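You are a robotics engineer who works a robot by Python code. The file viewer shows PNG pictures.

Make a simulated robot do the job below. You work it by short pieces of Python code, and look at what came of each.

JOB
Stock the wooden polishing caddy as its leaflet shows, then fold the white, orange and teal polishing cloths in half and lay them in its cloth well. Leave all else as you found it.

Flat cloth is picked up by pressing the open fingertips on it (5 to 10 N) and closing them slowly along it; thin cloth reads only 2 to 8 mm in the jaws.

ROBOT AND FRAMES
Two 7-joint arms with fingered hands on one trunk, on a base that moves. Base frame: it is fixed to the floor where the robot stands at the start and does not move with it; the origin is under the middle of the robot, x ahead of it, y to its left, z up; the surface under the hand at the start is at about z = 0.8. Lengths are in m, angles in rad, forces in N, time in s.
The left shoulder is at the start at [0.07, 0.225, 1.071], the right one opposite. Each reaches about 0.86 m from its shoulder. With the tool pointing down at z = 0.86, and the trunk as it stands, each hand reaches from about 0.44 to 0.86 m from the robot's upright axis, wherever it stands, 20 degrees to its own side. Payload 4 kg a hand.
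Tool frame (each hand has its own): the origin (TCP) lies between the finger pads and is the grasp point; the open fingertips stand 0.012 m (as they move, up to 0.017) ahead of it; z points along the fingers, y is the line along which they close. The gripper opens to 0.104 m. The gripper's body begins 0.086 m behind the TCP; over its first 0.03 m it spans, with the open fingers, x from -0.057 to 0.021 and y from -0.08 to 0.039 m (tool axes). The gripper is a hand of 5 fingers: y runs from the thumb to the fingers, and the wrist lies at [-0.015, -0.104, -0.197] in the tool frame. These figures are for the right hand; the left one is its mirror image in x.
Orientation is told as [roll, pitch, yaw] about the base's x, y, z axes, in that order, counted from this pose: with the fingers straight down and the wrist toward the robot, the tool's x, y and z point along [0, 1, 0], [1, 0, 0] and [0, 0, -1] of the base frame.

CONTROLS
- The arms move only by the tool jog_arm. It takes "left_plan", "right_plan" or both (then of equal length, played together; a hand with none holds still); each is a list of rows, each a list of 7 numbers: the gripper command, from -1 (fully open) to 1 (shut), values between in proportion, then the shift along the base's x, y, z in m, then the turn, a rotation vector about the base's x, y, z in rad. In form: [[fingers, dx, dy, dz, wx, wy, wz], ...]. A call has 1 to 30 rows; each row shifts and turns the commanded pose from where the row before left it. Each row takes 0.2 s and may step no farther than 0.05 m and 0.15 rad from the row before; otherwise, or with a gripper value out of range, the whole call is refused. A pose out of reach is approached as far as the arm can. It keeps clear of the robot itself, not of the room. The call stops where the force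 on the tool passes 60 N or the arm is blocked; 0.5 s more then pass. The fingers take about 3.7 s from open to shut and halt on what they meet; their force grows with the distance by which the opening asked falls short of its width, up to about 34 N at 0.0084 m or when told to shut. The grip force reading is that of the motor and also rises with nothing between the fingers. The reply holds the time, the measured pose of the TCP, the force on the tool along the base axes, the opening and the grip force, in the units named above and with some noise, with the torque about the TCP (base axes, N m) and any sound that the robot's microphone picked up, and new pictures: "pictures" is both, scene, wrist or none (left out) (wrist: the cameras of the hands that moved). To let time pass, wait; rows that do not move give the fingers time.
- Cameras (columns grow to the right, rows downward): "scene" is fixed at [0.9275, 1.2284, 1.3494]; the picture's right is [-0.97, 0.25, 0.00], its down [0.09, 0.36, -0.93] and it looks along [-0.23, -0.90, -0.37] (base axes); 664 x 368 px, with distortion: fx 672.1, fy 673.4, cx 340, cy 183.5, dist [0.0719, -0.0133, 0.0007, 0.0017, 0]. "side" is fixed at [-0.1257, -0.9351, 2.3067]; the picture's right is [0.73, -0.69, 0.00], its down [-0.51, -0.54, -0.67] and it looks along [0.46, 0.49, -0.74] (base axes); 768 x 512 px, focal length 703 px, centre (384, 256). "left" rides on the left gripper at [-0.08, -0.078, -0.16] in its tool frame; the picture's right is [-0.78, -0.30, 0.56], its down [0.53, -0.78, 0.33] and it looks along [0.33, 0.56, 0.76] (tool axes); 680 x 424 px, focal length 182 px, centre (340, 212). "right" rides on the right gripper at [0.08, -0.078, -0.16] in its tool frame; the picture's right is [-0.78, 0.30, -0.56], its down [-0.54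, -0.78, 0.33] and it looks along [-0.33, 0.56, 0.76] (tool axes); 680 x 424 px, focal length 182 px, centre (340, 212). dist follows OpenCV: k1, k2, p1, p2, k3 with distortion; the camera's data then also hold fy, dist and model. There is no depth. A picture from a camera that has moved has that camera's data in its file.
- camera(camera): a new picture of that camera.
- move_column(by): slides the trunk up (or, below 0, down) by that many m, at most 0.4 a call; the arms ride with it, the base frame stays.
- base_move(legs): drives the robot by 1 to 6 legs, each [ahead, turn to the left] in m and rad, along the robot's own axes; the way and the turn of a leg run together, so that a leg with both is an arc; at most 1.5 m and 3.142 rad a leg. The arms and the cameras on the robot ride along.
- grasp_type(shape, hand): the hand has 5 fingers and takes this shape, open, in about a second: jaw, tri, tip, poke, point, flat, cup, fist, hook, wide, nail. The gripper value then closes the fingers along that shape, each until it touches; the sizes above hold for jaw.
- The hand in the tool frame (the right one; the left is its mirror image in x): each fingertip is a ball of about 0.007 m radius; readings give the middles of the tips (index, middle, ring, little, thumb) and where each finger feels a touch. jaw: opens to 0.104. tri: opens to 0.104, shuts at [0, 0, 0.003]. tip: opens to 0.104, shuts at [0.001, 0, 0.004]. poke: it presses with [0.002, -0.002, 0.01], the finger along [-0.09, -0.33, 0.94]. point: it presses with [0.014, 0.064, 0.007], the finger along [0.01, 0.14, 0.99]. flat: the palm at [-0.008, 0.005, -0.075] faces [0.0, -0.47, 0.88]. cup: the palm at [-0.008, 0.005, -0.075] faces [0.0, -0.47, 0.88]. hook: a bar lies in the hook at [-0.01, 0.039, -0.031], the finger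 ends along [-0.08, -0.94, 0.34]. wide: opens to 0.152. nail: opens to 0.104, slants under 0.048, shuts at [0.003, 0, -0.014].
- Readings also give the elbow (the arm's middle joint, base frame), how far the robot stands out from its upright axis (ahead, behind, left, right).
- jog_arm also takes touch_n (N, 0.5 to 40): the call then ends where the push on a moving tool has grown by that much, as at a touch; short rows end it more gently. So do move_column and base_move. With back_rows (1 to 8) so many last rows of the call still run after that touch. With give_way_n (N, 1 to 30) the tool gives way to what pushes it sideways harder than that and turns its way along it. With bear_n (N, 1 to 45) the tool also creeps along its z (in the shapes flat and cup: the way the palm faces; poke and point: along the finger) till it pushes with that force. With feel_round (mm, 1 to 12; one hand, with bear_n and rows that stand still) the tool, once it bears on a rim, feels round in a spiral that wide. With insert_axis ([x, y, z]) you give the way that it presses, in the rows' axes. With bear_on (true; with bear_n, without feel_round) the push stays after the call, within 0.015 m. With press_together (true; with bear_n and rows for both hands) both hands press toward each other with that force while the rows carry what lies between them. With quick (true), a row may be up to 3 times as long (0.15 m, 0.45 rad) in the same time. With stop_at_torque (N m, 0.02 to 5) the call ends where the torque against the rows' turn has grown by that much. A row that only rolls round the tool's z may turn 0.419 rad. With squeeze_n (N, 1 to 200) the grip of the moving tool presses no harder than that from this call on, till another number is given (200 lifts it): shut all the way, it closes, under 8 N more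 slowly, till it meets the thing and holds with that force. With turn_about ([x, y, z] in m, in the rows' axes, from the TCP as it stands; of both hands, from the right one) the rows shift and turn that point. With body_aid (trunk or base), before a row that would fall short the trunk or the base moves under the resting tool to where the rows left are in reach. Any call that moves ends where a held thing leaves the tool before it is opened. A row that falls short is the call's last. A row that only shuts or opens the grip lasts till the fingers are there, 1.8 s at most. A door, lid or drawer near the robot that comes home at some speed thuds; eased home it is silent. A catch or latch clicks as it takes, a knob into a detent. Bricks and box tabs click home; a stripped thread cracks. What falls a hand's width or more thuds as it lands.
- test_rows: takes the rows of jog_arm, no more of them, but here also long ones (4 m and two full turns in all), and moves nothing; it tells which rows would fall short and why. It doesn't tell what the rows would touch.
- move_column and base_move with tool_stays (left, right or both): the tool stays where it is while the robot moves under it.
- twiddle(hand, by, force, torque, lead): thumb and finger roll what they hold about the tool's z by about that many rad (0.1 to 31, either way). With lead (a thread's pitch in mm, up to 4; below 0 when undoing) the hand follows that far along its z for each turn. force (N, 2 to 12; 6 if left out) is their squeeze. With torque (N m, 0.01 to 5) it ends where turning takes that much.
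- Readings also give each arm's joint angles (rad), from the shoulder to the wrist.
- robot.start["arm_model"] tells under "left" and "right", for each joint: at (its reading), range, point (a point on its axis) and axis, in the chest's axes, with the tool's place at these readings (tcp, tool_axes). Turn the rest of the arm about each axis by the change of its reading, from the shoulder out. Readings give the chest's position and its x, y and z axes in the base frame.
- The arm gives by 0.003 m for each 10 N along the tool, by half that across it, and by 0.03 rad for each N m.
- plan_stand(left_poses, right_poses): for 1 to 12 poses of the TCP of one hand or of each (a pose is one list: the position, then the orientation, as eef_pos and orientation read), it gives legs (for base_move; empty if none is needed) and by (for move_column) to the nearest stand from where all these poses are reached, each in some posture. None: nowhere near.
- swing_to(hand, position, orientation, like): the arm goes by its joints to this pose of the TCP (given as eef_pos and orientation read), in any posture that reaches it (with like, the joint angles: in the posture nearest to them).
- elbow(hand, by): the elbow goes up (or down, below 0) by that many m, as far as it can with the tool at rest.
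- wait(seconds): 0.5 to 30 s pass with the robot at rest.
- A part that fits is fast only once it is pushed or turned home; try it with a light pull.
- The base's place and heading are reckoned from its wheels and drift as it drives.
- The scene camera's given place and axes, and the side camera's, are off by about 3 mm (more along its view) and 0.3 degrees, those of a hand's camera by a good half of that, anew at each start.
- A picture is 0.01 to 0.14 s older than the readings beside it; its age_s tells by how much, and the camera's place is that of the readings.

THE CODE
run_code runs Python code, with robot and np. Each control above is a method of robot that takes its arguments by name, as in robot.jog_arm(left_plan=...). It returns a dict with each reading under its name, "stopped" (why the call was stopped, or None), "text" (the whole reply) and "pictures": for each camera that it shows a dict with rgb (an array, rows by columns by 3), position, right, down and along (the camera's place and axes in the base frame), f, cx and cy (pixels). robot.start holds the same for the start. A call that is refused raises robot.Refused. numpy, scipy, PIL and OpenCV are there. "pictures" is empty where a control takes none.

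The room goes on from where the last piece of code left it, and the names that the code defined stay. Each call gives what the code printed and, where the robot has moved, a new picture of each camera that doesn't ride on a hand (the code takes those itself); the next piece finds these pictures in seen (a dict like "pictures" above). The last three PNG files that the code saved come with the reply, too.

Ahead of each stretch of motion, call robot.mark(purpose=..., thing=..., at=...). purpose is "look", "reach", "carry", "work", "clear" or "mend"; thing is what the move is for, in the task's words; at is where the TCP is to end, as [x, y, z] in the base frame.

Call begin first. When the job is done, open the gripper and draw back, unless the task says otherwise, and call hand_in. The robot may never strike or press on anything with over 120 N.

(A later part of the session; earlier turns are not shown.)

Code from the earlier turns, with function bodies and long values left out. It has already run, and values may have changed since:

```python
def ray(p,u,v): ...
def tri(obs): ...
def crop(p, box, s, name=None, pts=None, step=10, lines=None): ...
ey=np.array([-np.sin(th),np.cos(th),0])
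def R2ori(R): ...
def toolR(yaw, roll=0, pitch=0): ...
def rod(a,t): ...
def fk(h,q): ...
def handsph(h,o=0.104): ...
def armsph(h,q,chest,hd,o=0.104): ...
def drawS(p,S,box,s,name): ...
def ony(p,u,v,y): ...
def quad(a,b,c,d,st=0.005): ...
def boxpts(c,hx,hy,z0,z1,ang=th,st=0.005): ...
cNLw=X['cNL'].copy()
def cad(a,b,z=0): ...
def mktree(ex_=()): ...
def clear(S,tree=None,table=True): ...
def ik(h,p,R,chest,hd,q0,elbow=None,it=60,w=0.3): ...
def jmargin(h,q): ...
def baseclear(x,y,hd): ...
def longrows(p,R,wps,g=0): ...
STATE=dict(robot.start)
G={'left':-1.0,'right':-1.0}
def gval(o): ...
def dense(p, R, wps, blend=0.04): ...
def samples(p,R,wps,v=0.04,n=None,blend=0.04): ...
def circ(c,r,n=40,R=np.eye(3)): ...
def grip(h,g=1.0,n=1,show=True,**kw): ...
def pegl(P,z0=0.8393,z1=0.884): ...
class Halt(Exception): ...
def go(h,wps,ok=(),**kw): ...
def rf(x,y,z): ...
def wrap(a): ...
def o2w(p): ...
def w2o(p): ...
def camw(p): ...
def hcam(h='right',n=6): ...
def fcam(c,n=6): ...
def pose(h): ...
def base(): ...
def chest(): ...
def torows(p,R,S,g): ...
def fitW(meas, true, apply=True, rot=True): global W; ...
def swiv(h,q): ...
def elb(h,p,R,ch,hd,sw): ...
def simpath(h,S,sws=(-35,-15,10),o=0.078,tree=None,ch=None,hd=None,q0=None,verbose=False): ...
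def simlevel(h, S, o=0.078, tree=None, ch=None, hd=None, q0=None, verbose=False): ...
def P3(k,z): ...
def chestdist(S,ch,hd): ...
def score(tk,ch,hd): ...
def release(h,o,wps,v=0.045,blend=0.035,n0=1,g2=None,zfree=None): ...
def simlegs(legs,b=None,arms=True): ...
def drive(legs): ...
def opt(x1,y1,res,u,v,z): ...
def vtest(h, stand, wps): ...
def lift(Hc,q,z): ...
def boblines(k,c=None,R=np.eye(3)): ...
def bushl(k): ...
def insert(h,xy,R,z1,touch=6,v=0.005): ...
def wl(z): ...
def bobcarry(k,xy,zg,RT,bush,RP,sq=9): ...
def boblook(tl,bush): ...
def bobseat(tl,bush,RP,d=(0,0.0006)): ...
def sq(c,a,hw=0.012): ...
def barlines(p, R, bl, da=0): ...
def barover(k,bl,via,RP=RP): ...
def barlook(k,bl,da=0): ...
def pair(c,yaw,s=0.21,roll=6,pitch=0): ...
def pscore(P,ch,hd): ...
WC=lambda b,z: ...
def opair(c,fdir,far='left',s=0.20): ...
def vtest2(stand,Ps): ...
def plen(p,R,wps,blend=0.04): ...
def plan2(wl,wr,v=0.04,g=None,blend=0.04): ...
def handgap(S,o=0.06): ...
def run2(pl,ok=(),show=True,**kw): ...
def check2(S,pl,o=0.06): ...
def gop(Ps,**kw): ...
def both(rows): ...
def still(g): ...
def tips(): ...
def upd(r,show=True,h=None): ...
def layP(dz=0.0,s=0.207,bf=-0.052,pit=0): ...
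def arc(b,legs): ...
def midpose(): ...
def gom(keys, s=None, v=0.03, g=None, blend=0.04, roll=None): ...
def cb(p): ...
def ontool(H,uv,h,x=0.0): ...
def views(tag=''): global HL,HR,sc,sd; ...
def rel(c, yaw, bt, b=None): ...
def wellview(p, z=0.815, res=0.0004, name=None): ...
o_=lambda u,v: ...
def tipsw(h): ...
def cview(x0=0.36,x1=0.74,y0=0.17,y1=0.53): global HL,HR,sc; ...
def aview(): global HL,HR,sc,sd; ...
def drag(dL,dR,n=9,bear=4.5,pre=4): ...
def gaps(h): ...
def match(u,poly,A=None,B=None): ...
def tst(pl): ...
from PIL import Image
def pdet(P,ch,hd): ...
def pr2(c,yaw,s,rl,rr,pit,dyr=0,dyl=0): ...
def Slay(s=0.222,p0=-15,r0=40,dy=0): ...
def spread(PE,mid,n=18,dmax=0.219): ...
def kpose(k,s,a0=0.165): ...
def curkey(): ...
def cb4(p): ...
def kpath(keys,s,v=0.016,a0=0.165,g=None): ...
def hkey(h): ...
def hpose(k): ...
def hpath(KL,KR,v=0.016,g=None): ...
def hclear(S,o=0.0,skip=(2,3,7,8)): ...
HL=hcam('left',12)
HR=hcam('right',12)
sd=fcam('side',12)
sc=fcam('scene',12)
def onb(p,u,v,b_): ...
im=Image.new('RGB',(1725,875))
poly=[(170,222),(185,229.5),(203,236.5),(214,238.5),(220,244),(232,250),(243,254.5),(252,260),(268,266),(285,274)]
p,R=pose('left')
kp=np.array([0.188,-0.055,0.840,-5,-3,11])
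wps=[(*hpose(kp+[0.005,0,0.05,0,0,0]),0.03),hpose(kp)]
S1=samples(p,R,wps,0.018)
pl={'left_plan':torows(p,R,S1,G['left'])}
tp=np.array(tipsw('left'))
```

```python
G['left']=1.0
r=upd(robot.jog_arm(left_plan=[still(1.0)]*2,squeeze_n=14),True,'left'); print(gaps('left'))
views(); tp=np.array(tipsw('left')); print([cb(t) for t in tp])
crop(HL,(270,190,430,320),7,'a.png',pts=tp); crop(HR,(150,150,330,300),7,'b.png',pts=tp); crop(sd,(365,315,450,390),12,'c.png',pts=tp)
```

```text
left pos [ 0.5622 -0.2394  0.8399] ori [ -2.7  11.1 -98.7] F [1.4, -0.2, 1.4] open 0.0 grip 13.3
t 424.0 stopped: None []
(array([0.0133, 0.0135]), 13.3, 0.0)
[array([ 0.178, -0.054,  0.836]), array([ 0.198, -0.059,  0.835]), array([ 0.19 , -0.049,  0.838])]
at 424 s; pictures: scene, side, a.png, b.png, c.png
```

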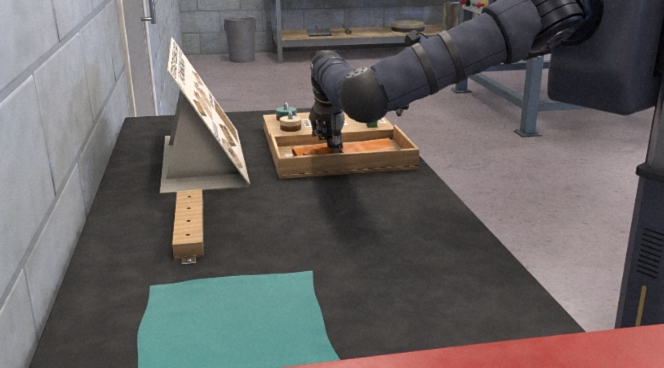

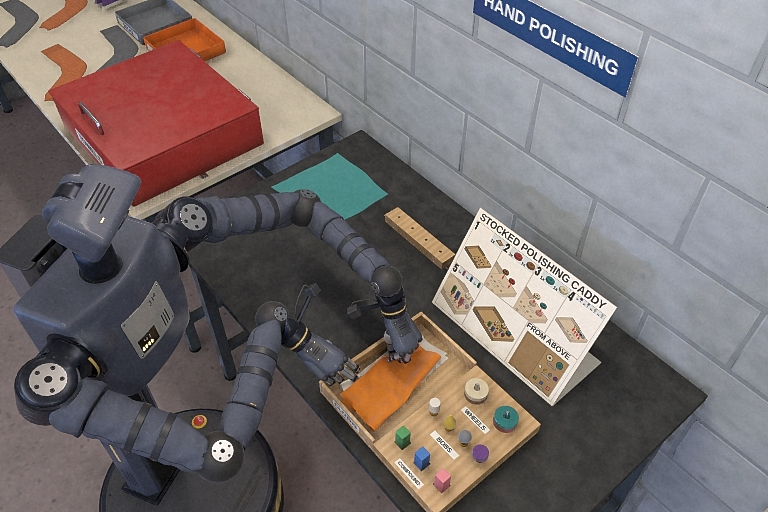

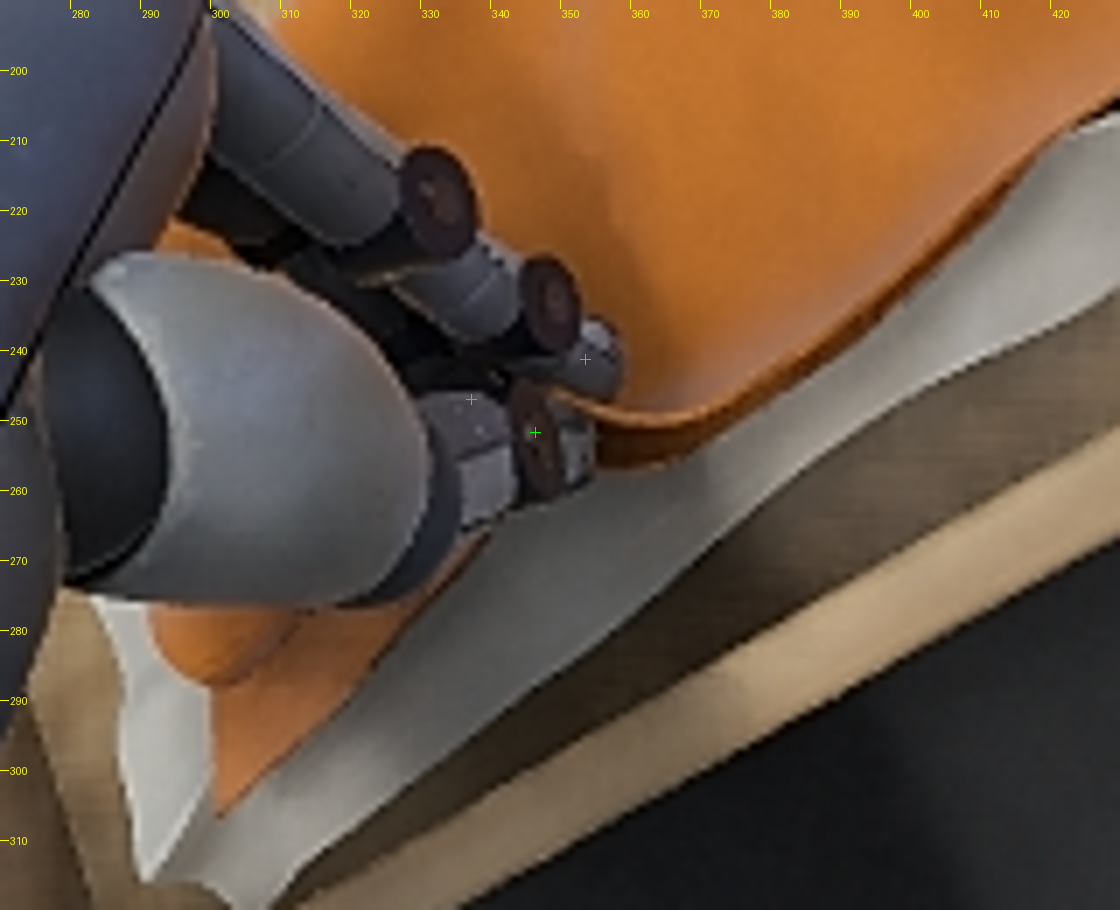

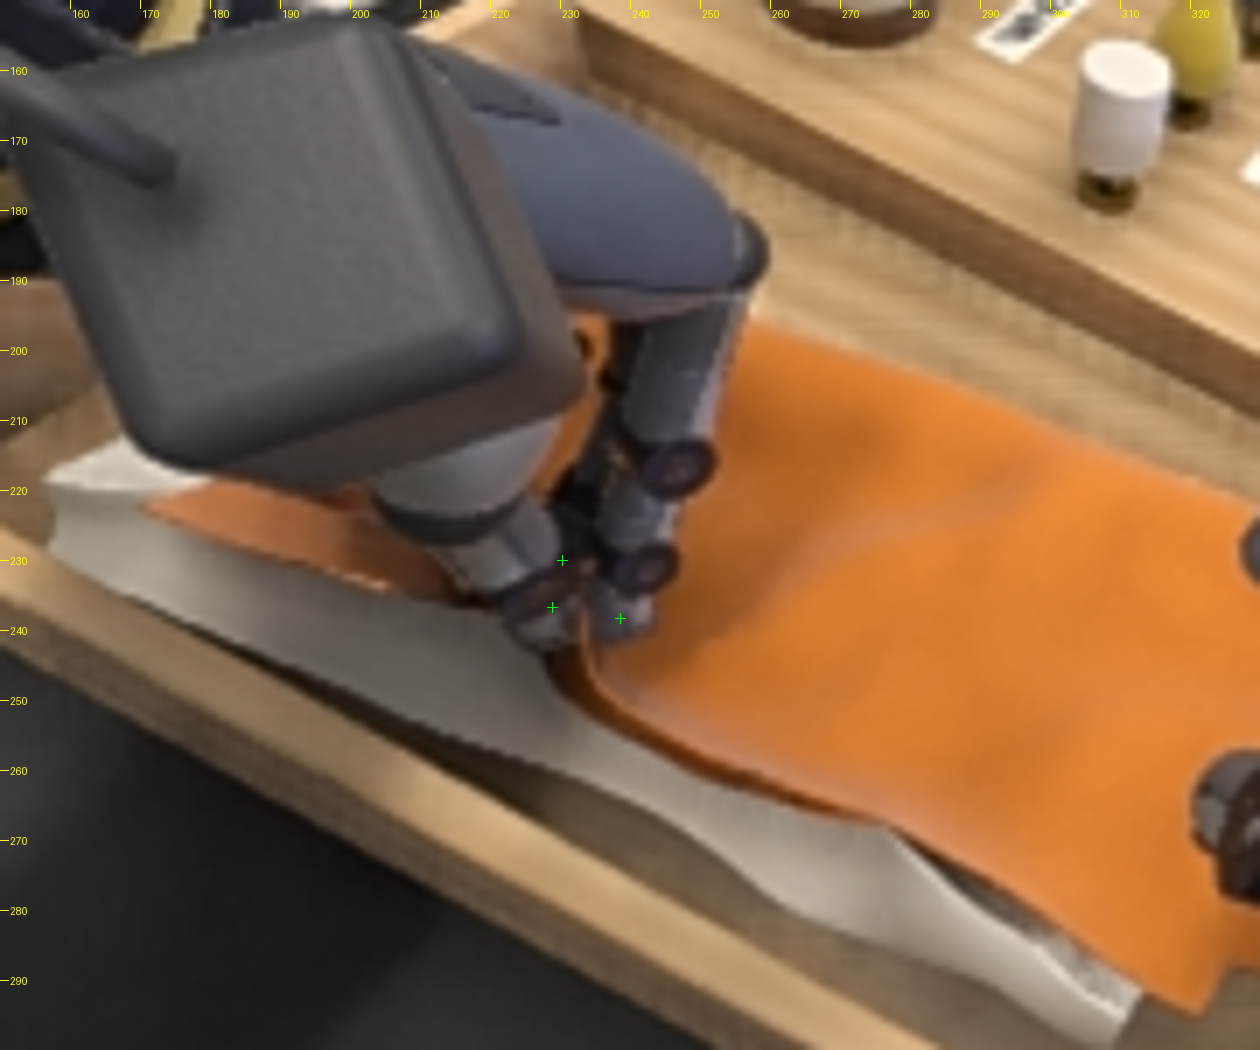

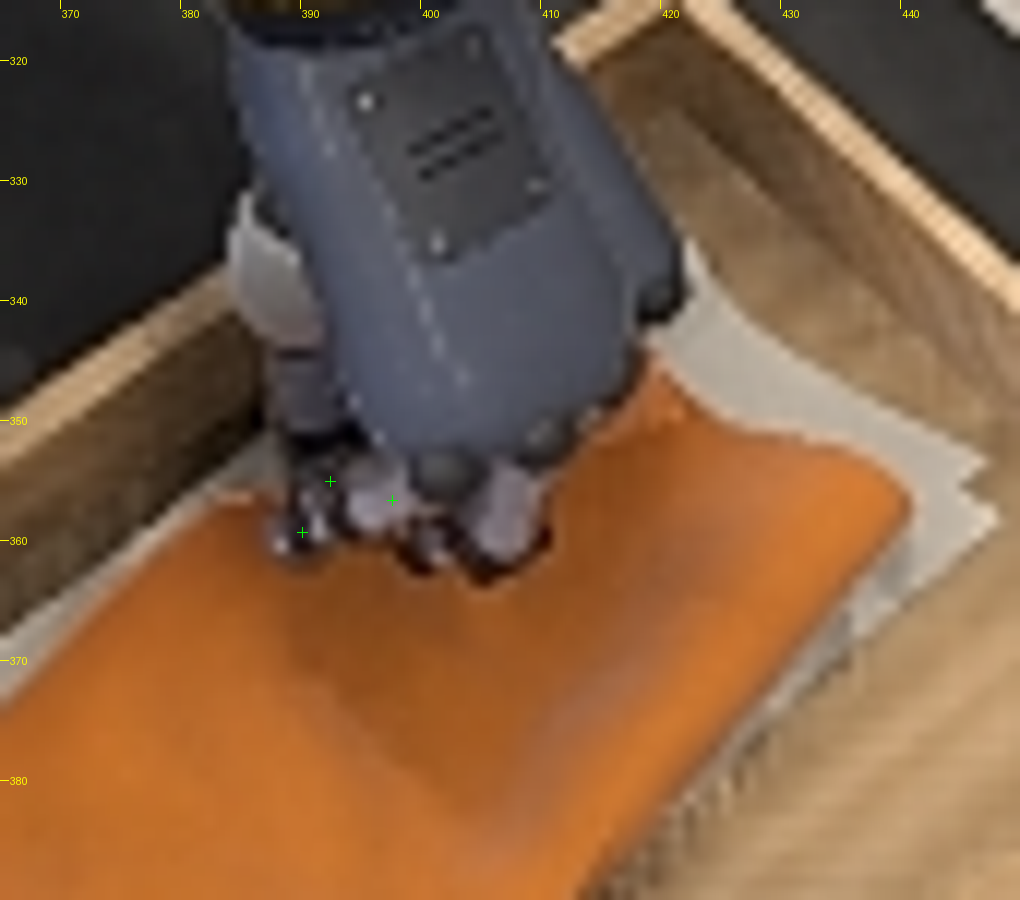

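```python
p,R=pose('left'); k0=hkey('left')
S1=samples(p,R,[hpose(k0+[0.0,-0.004,0.02,0,0,-8])],0.012); pl={'left_plan':torows(p,R,S1,G['left'])}; print(len(S1),tst(pl))
r=upd(robot.jog_arm(**pl),True,'left'); print(gaps('left'))
views(); tp=np.array(tipsw('left')); print([cb(t) for t in tp])
crop(HL,(270,190,430,320),7,'a.png'); crop(HR,(150,150,330,300),7,'b.png')
im=Image.new('RGB',(1020,1260)); im.paste(crop(sd,(365,315,450,390),12),(0,0)); im.paste(crop(sc,(280,130,365,160),12),(0,900)); im.save('c.png')
```

```text
6 ['every row is in reach']
left pos [ 0.562  -0.2426  0.8594] ori [ -3.    3.  -98.7] F [1.2, -0.6, -2.2] open 0.0 grip 14.0
t 425.8 stopped: None []
(array([0.0133, 0.0122]), 14.0, 0.0)
[array([ 0.178, -0.058,  0.856]), array([ 0.199, -0.061,  0.854]), array([ 0.19 , -0.052,  0.856])]
at 426 s; pictures: scene, side, a.png, b.png, c.png
```

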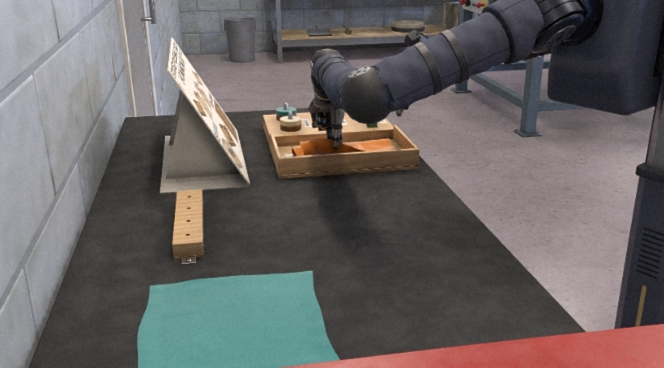

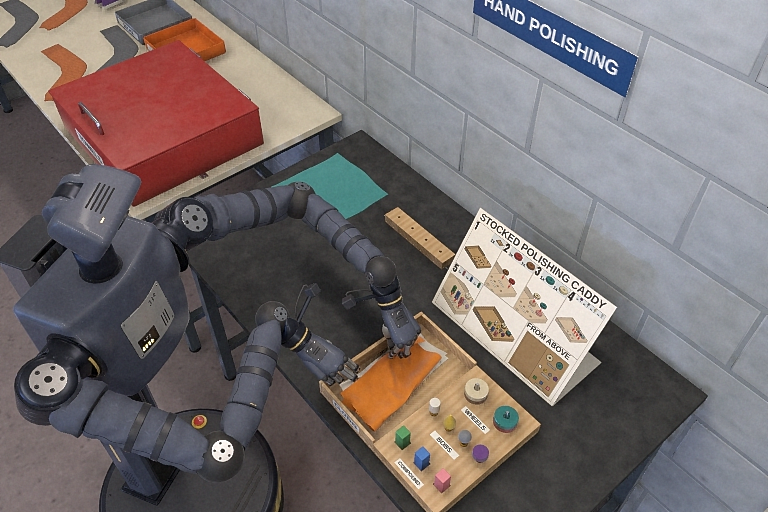

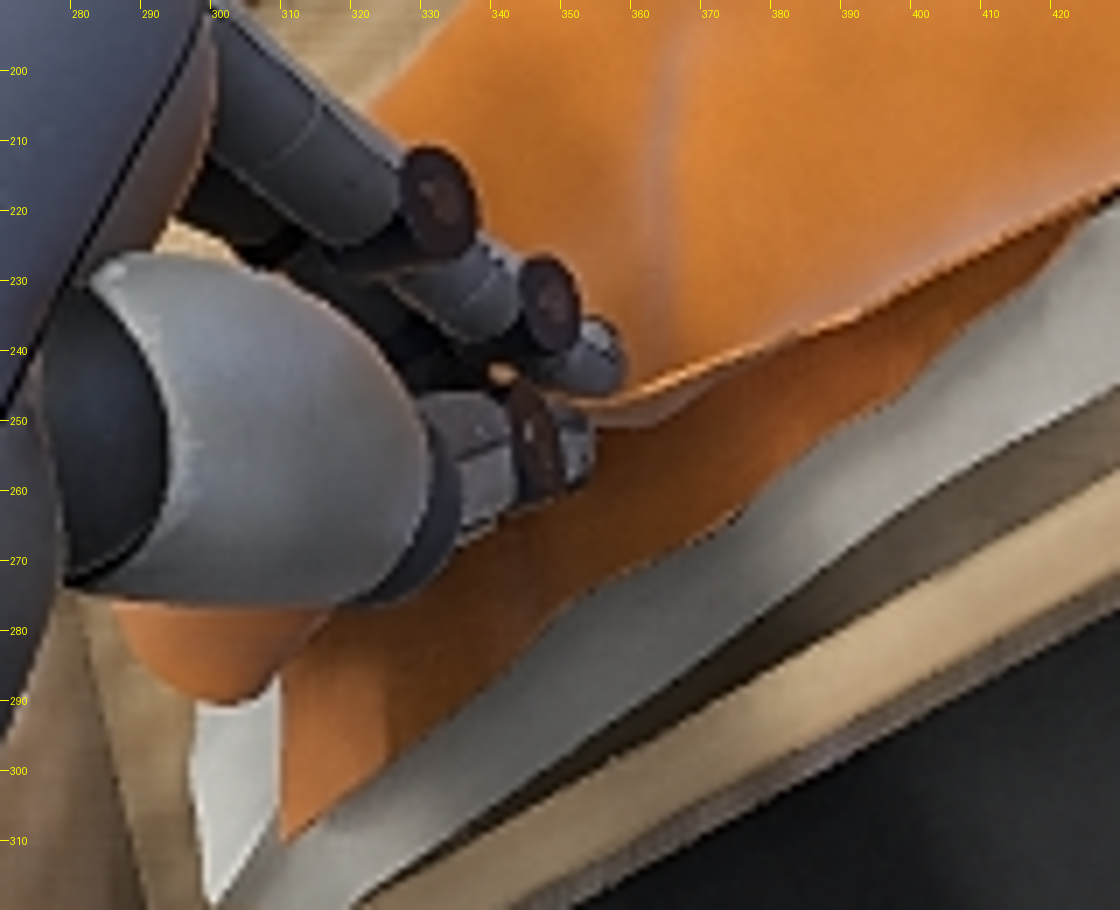

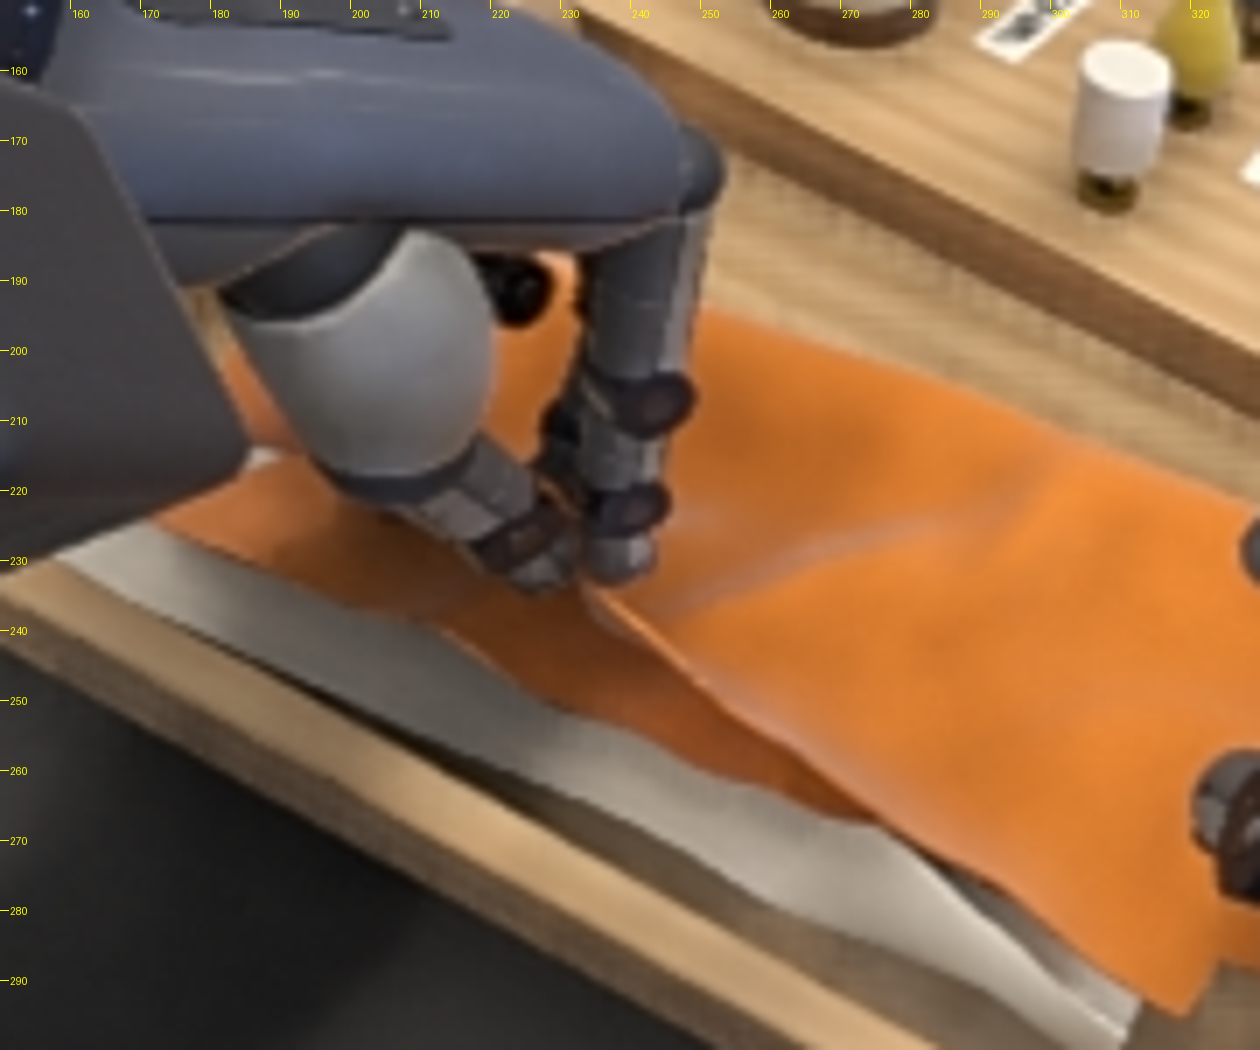

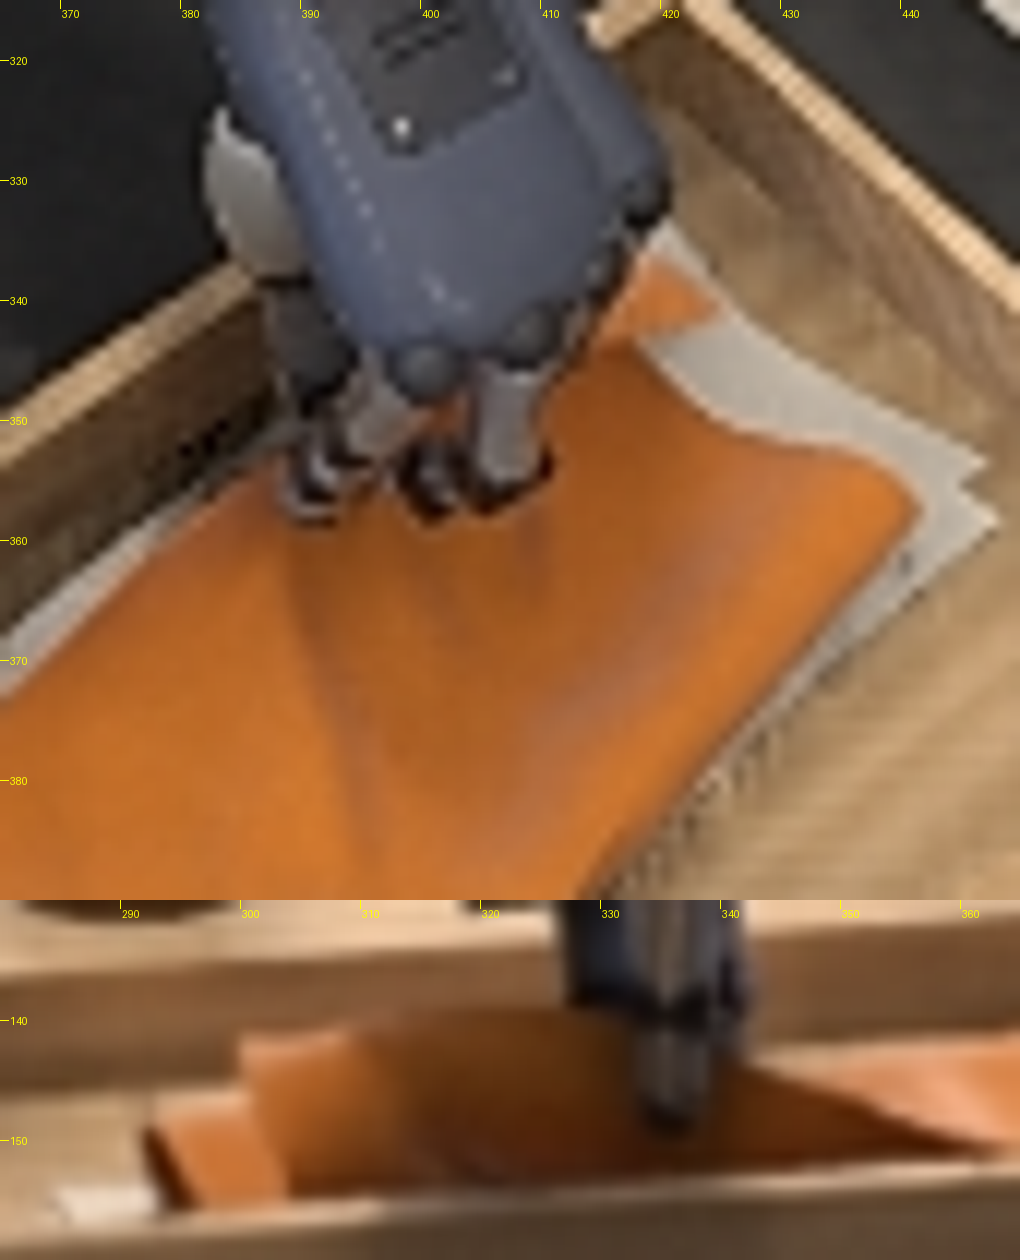

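```python
p,R=pose('left'); k0=hkey('left'); print(np.round(k0,3))
S1=samples(p,R,[hpose([0.187,-0.086,0.860,0,-3,-35])],0.025); pl={'left_plan':torows(p,R,S1,G['left'])}; print(len(S1),tst(pl)); hclear({'left':S1},0.0)
print(handgap({'left':S1,'right':[pose('right')]*len(S1)},0.024))
```

```text
[ 0.188 -0.059  0.859 -5.255 -2.979  2.979]
11 ['every row is in reach']
left (np.float64(0.0139), 'sph', np.int64(13), 'row', 10)
0.06669982542901767
at 426 s; pictures: scene, side
```

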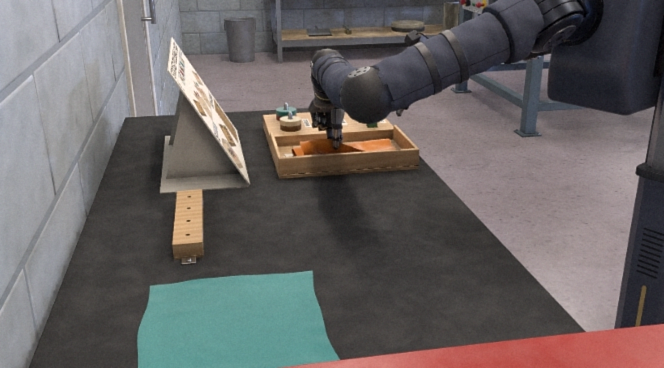

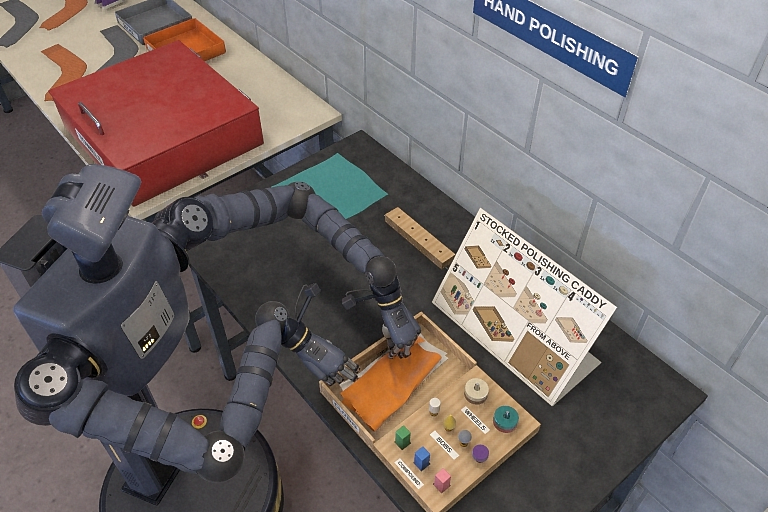

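```python
r=upd(robot.jog_arm(**pl),True,'left'); print(gaps('left'))
views()
crop(HL,(270,150,470,320),6,'a.png'); crop(HR,(130,150,330,300),6,'b.png')
im=Image.new('RGB',(1020,1260)); im.paste(crop(sd,(365,315,450,390),12),(0,0)); im.paste(crop(sc,(280,130,365,160),12),(0,900)); im.save('c.png')
```

```text
left pos [ 0.5585 -0.2702  0.86  ] ori [ -3.  -34.8 -93.6] F [1.7, -2.0, -1.4] open 0.0 grip 14.1
t 428.7 stopped: None []
(array([0.0133, 0.0122]), 14.1, 0.0)
at 429 s; pictures: scene, side, a.png, b.png, c.png
```

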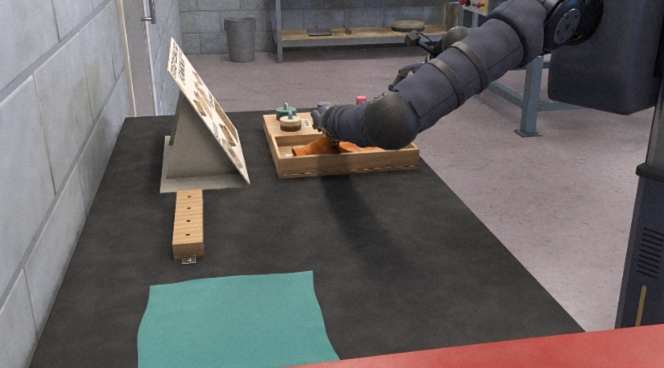

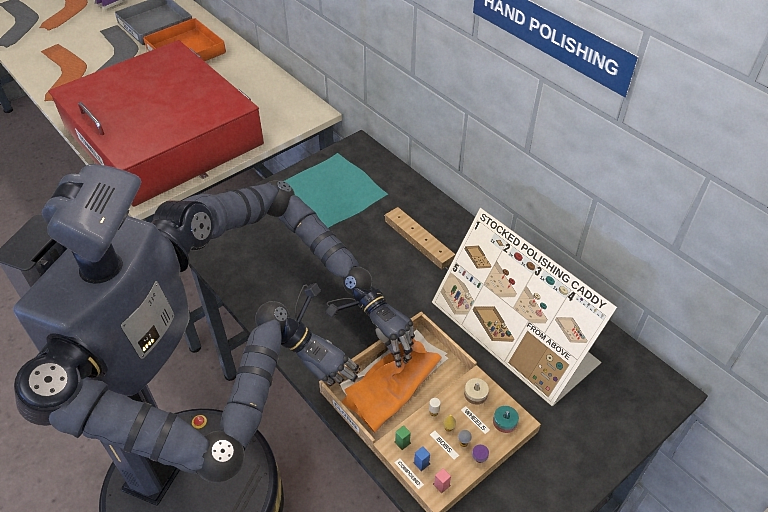

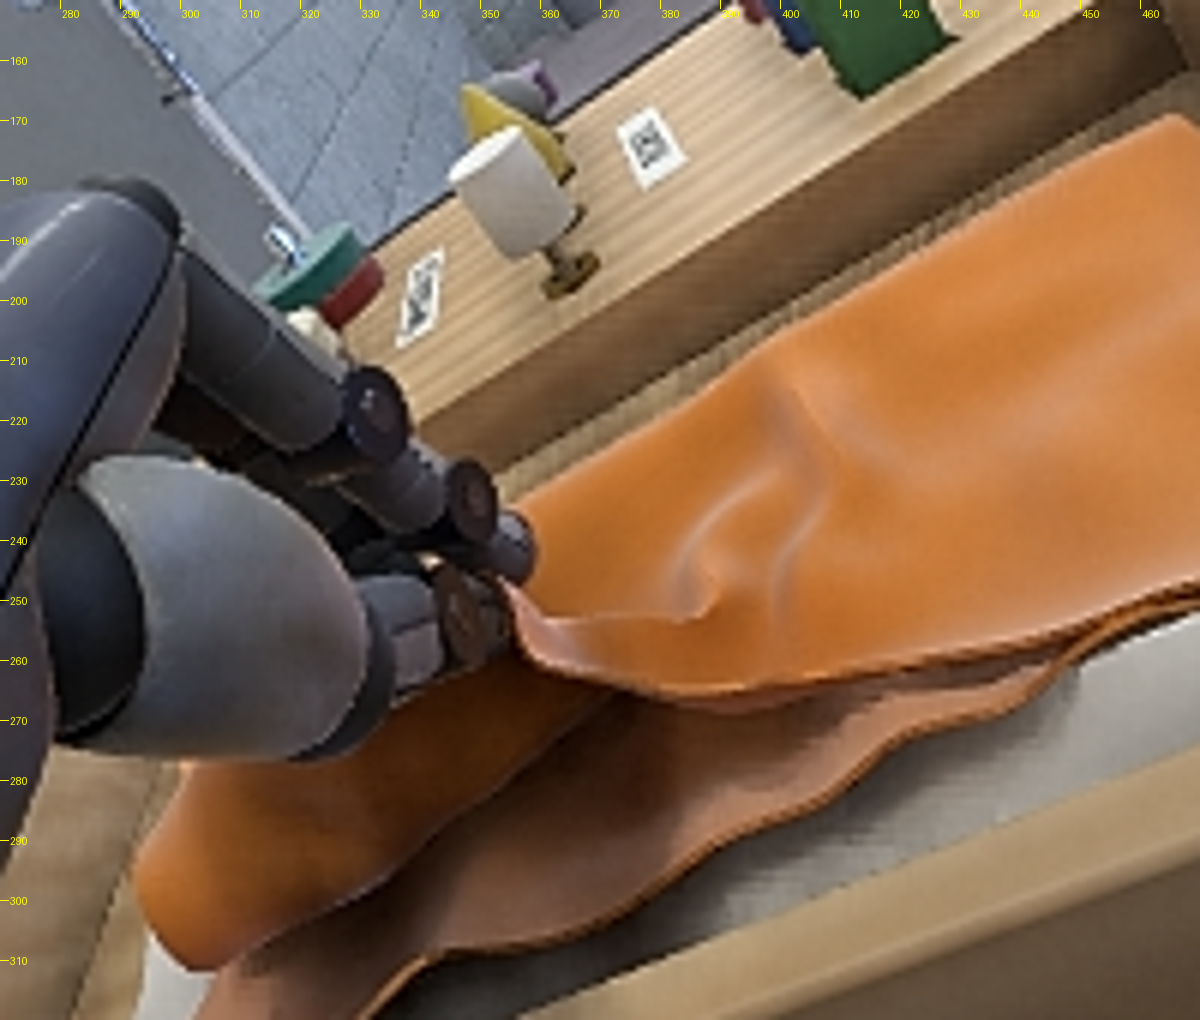

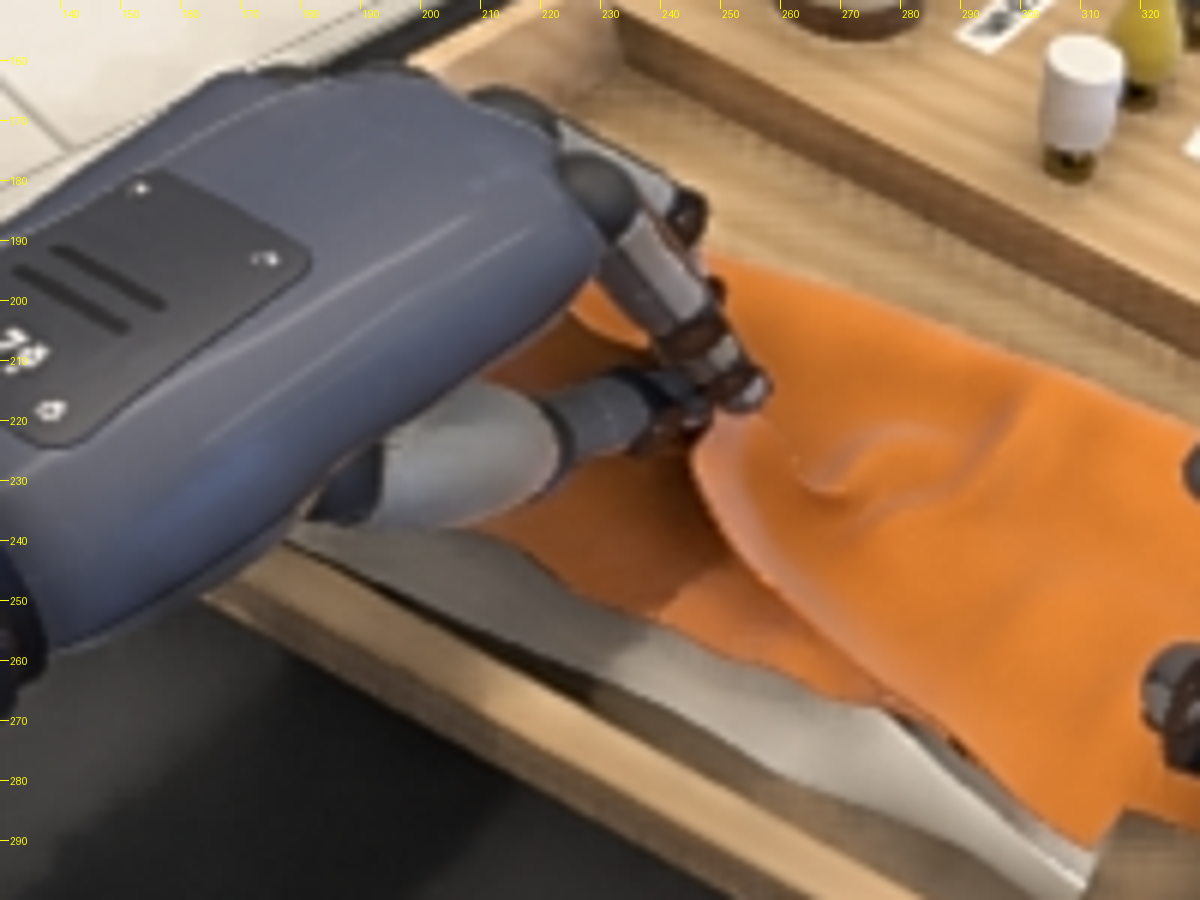

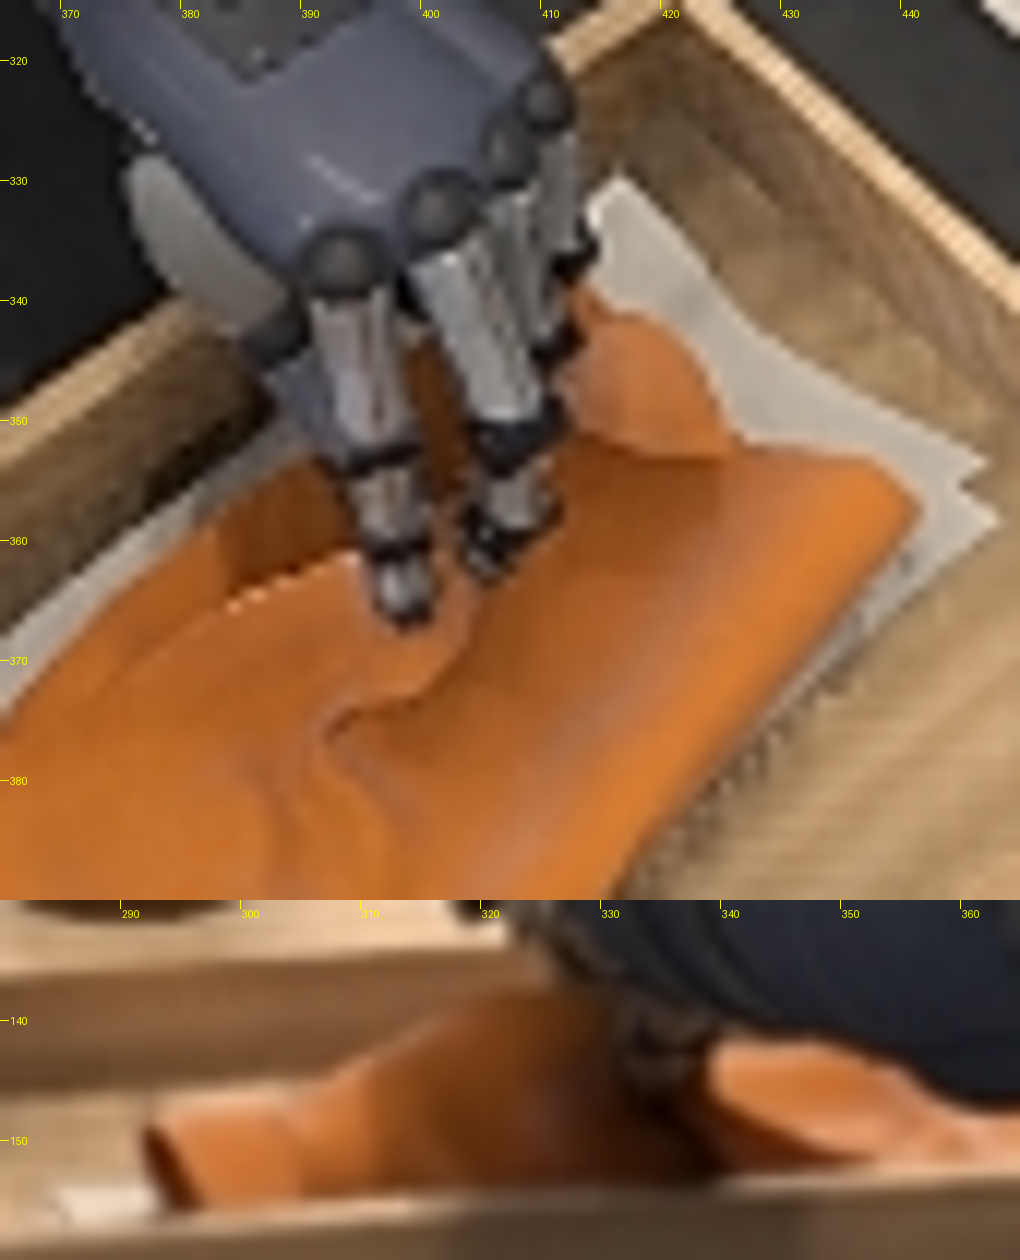

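```python
p,R=pose('left')
S1=samples(p,R,[hpose([0.188,-0.043,0.867,5,-3,-28])],0.014); pl={'left_plan':torows(p,R,S1,G['left'])}; print(len(S1),tst(pl)); hclear({'left':S1},0.0)
r=upd(robot.jog_arm(**pl),True,'left'); print(gaps('left'))
views()
crop(HL,(250,170,450,340),6,'a.png')
im=Image.new('RGB',(1020,1260)); im.paste(crop(sd,(365,315,450,390),12),(0,0)); im.paste(crop(sc,(280,130,365,160),12),(0,900)); im.save('c.png')
```

```text
6 ['every row is in reach']
left (np.float64(0.0093), 'sph', np.int64(12), 'row', 3)
left pos [ 0.5632 -0.226   0.8678] ori [ -3.  -28.2 -88.2] F [1.4, -0.6, -1.0] open 0.0 grip 14.0
t 430.7 stopped: None []
(array([0.0125, 0.0127]), 14.0, 0.0)
at 431 s; pictures: scene, side, b.png, a.png, c.png
```

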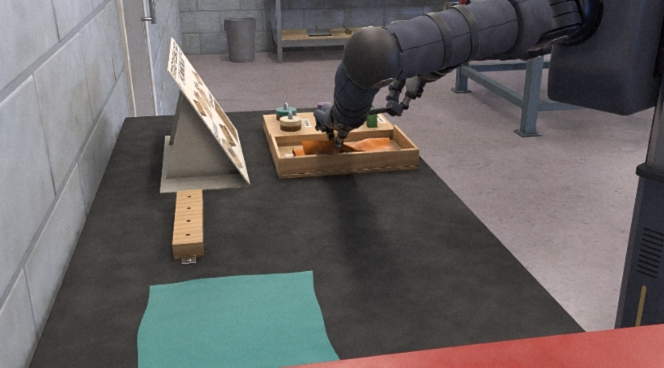

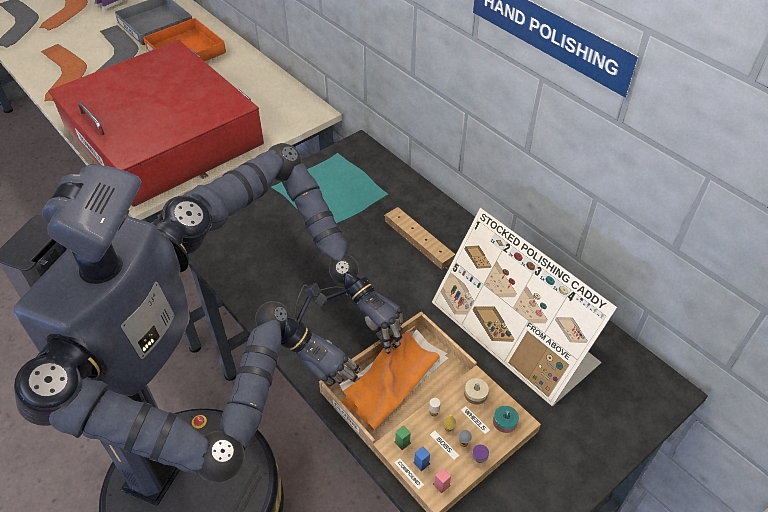

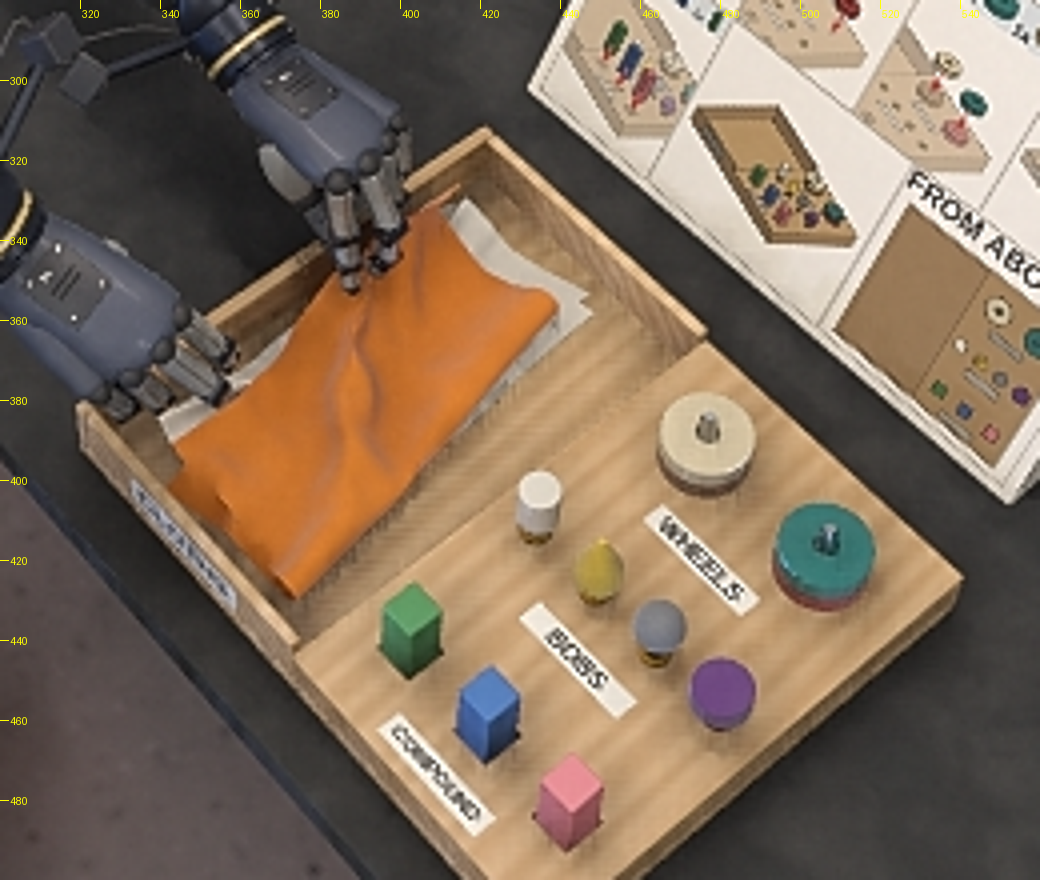

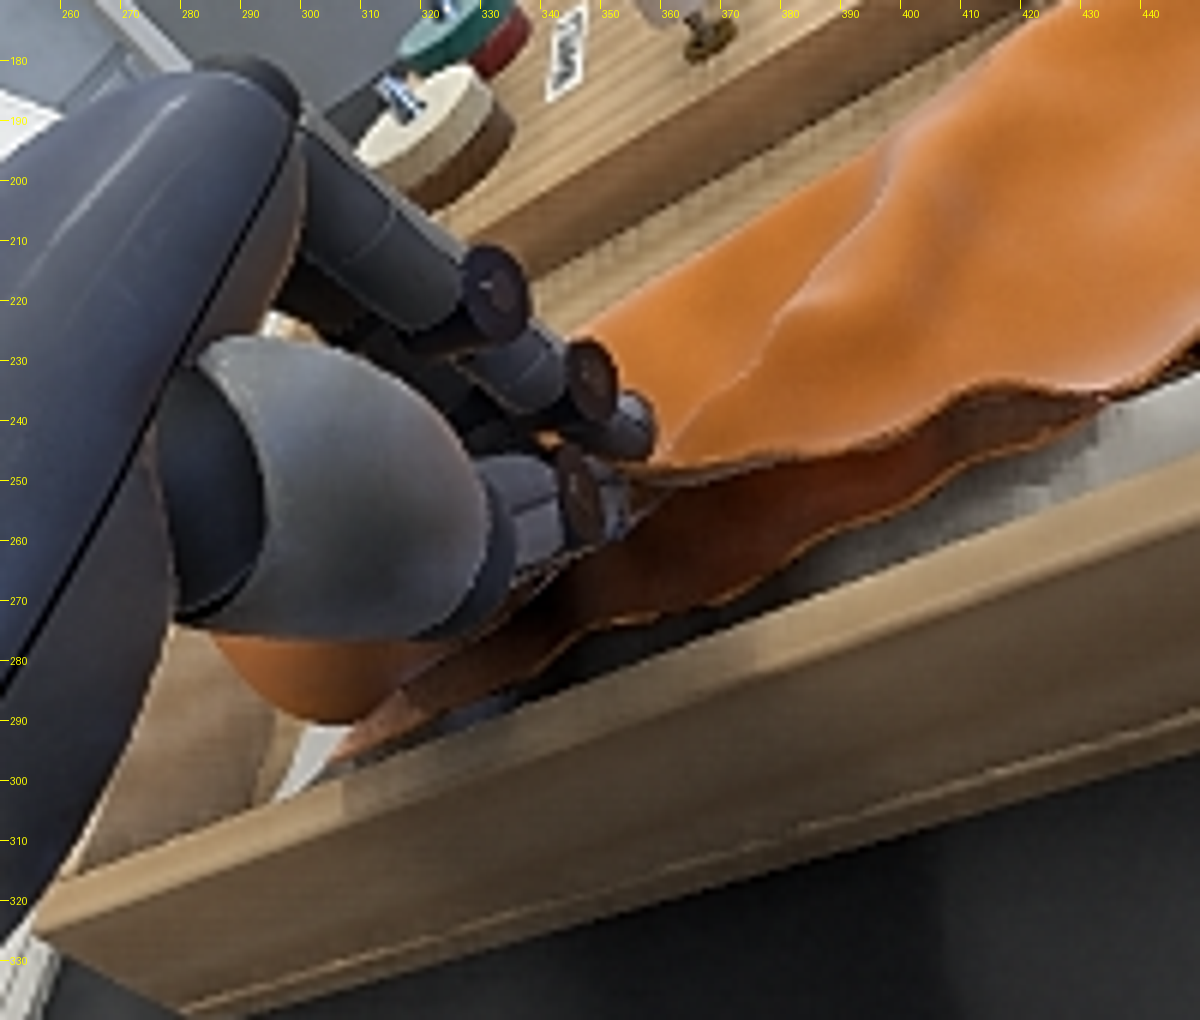

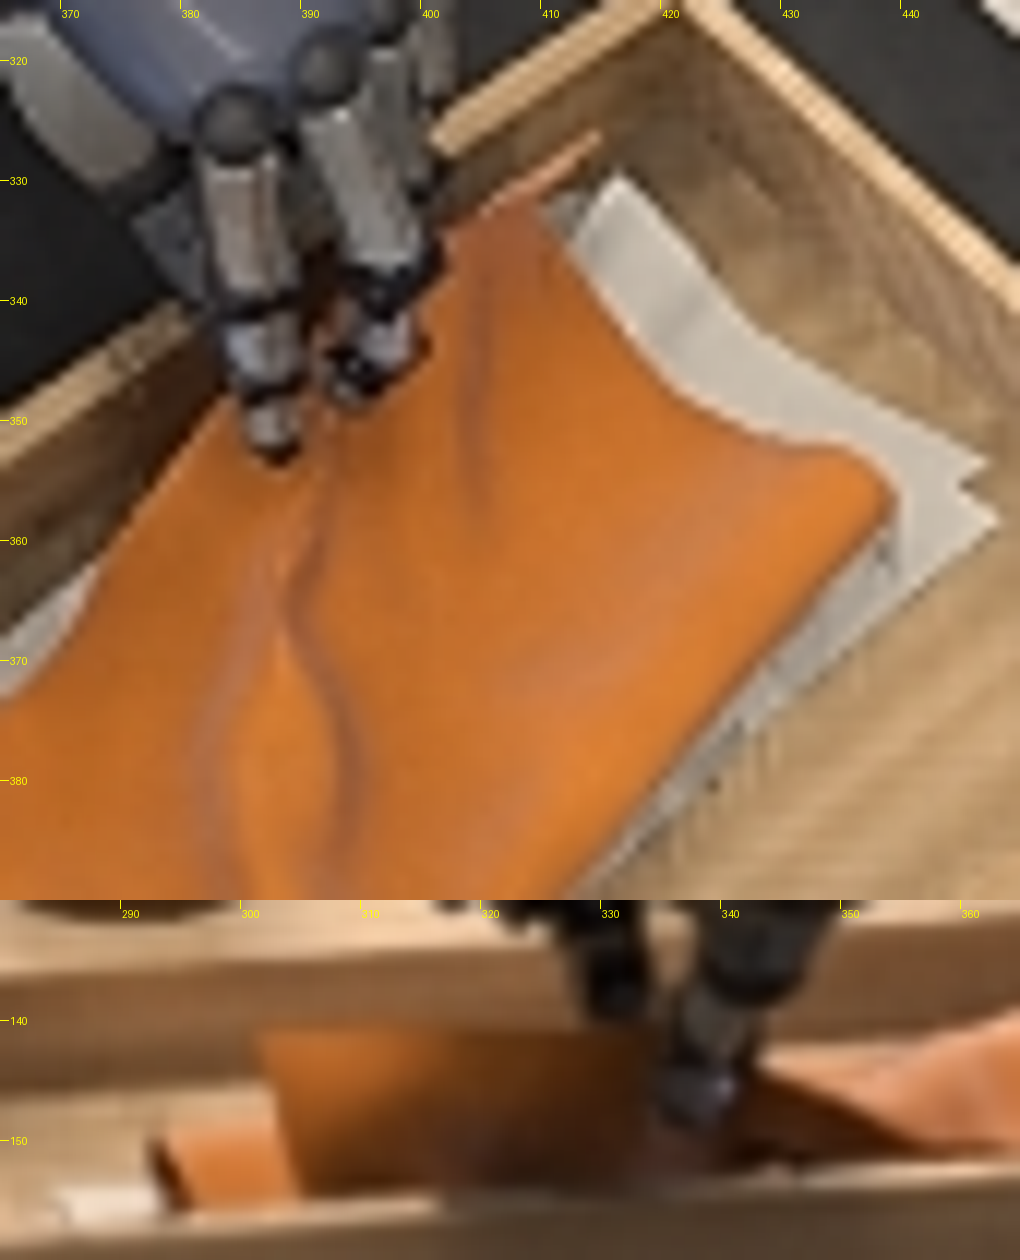

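```python
B_,e=tri([(sd,(414.8,326)),(sc,(301.3,141))]); print('corner',cb(B_),e)
im=Image.new('RGB',(1725,875)); im.paste(wellview(HL,0.83),(0,0)); im.paste(wellview(HR,0.83),(575,0)); im.paste(wellview(sd,0.83),(1150,0)); im.save('a.png')
Image.fromarray(np.vstack([HL['rgb'],HR['rgb']])).resize((1020,1272),Image.BICUBIC).save('c.png')
print(handgap({'left':[pose('left')],'right':[pose('right')]},0.024),STATE['left_elbow'],STATE['left_joint angles'])
```

```text
corner [ 0.272 -0.038  0.877] [[-0.1, 0.0], [-0.1, -0.0]]
0.10063051549106942 [0.688, 0.161, 1.148] [1.066, 1.353, -1.667, 1.911, 2.466, 0.197, -1.08]
at 431 s; pictures: a.png, c.png
```

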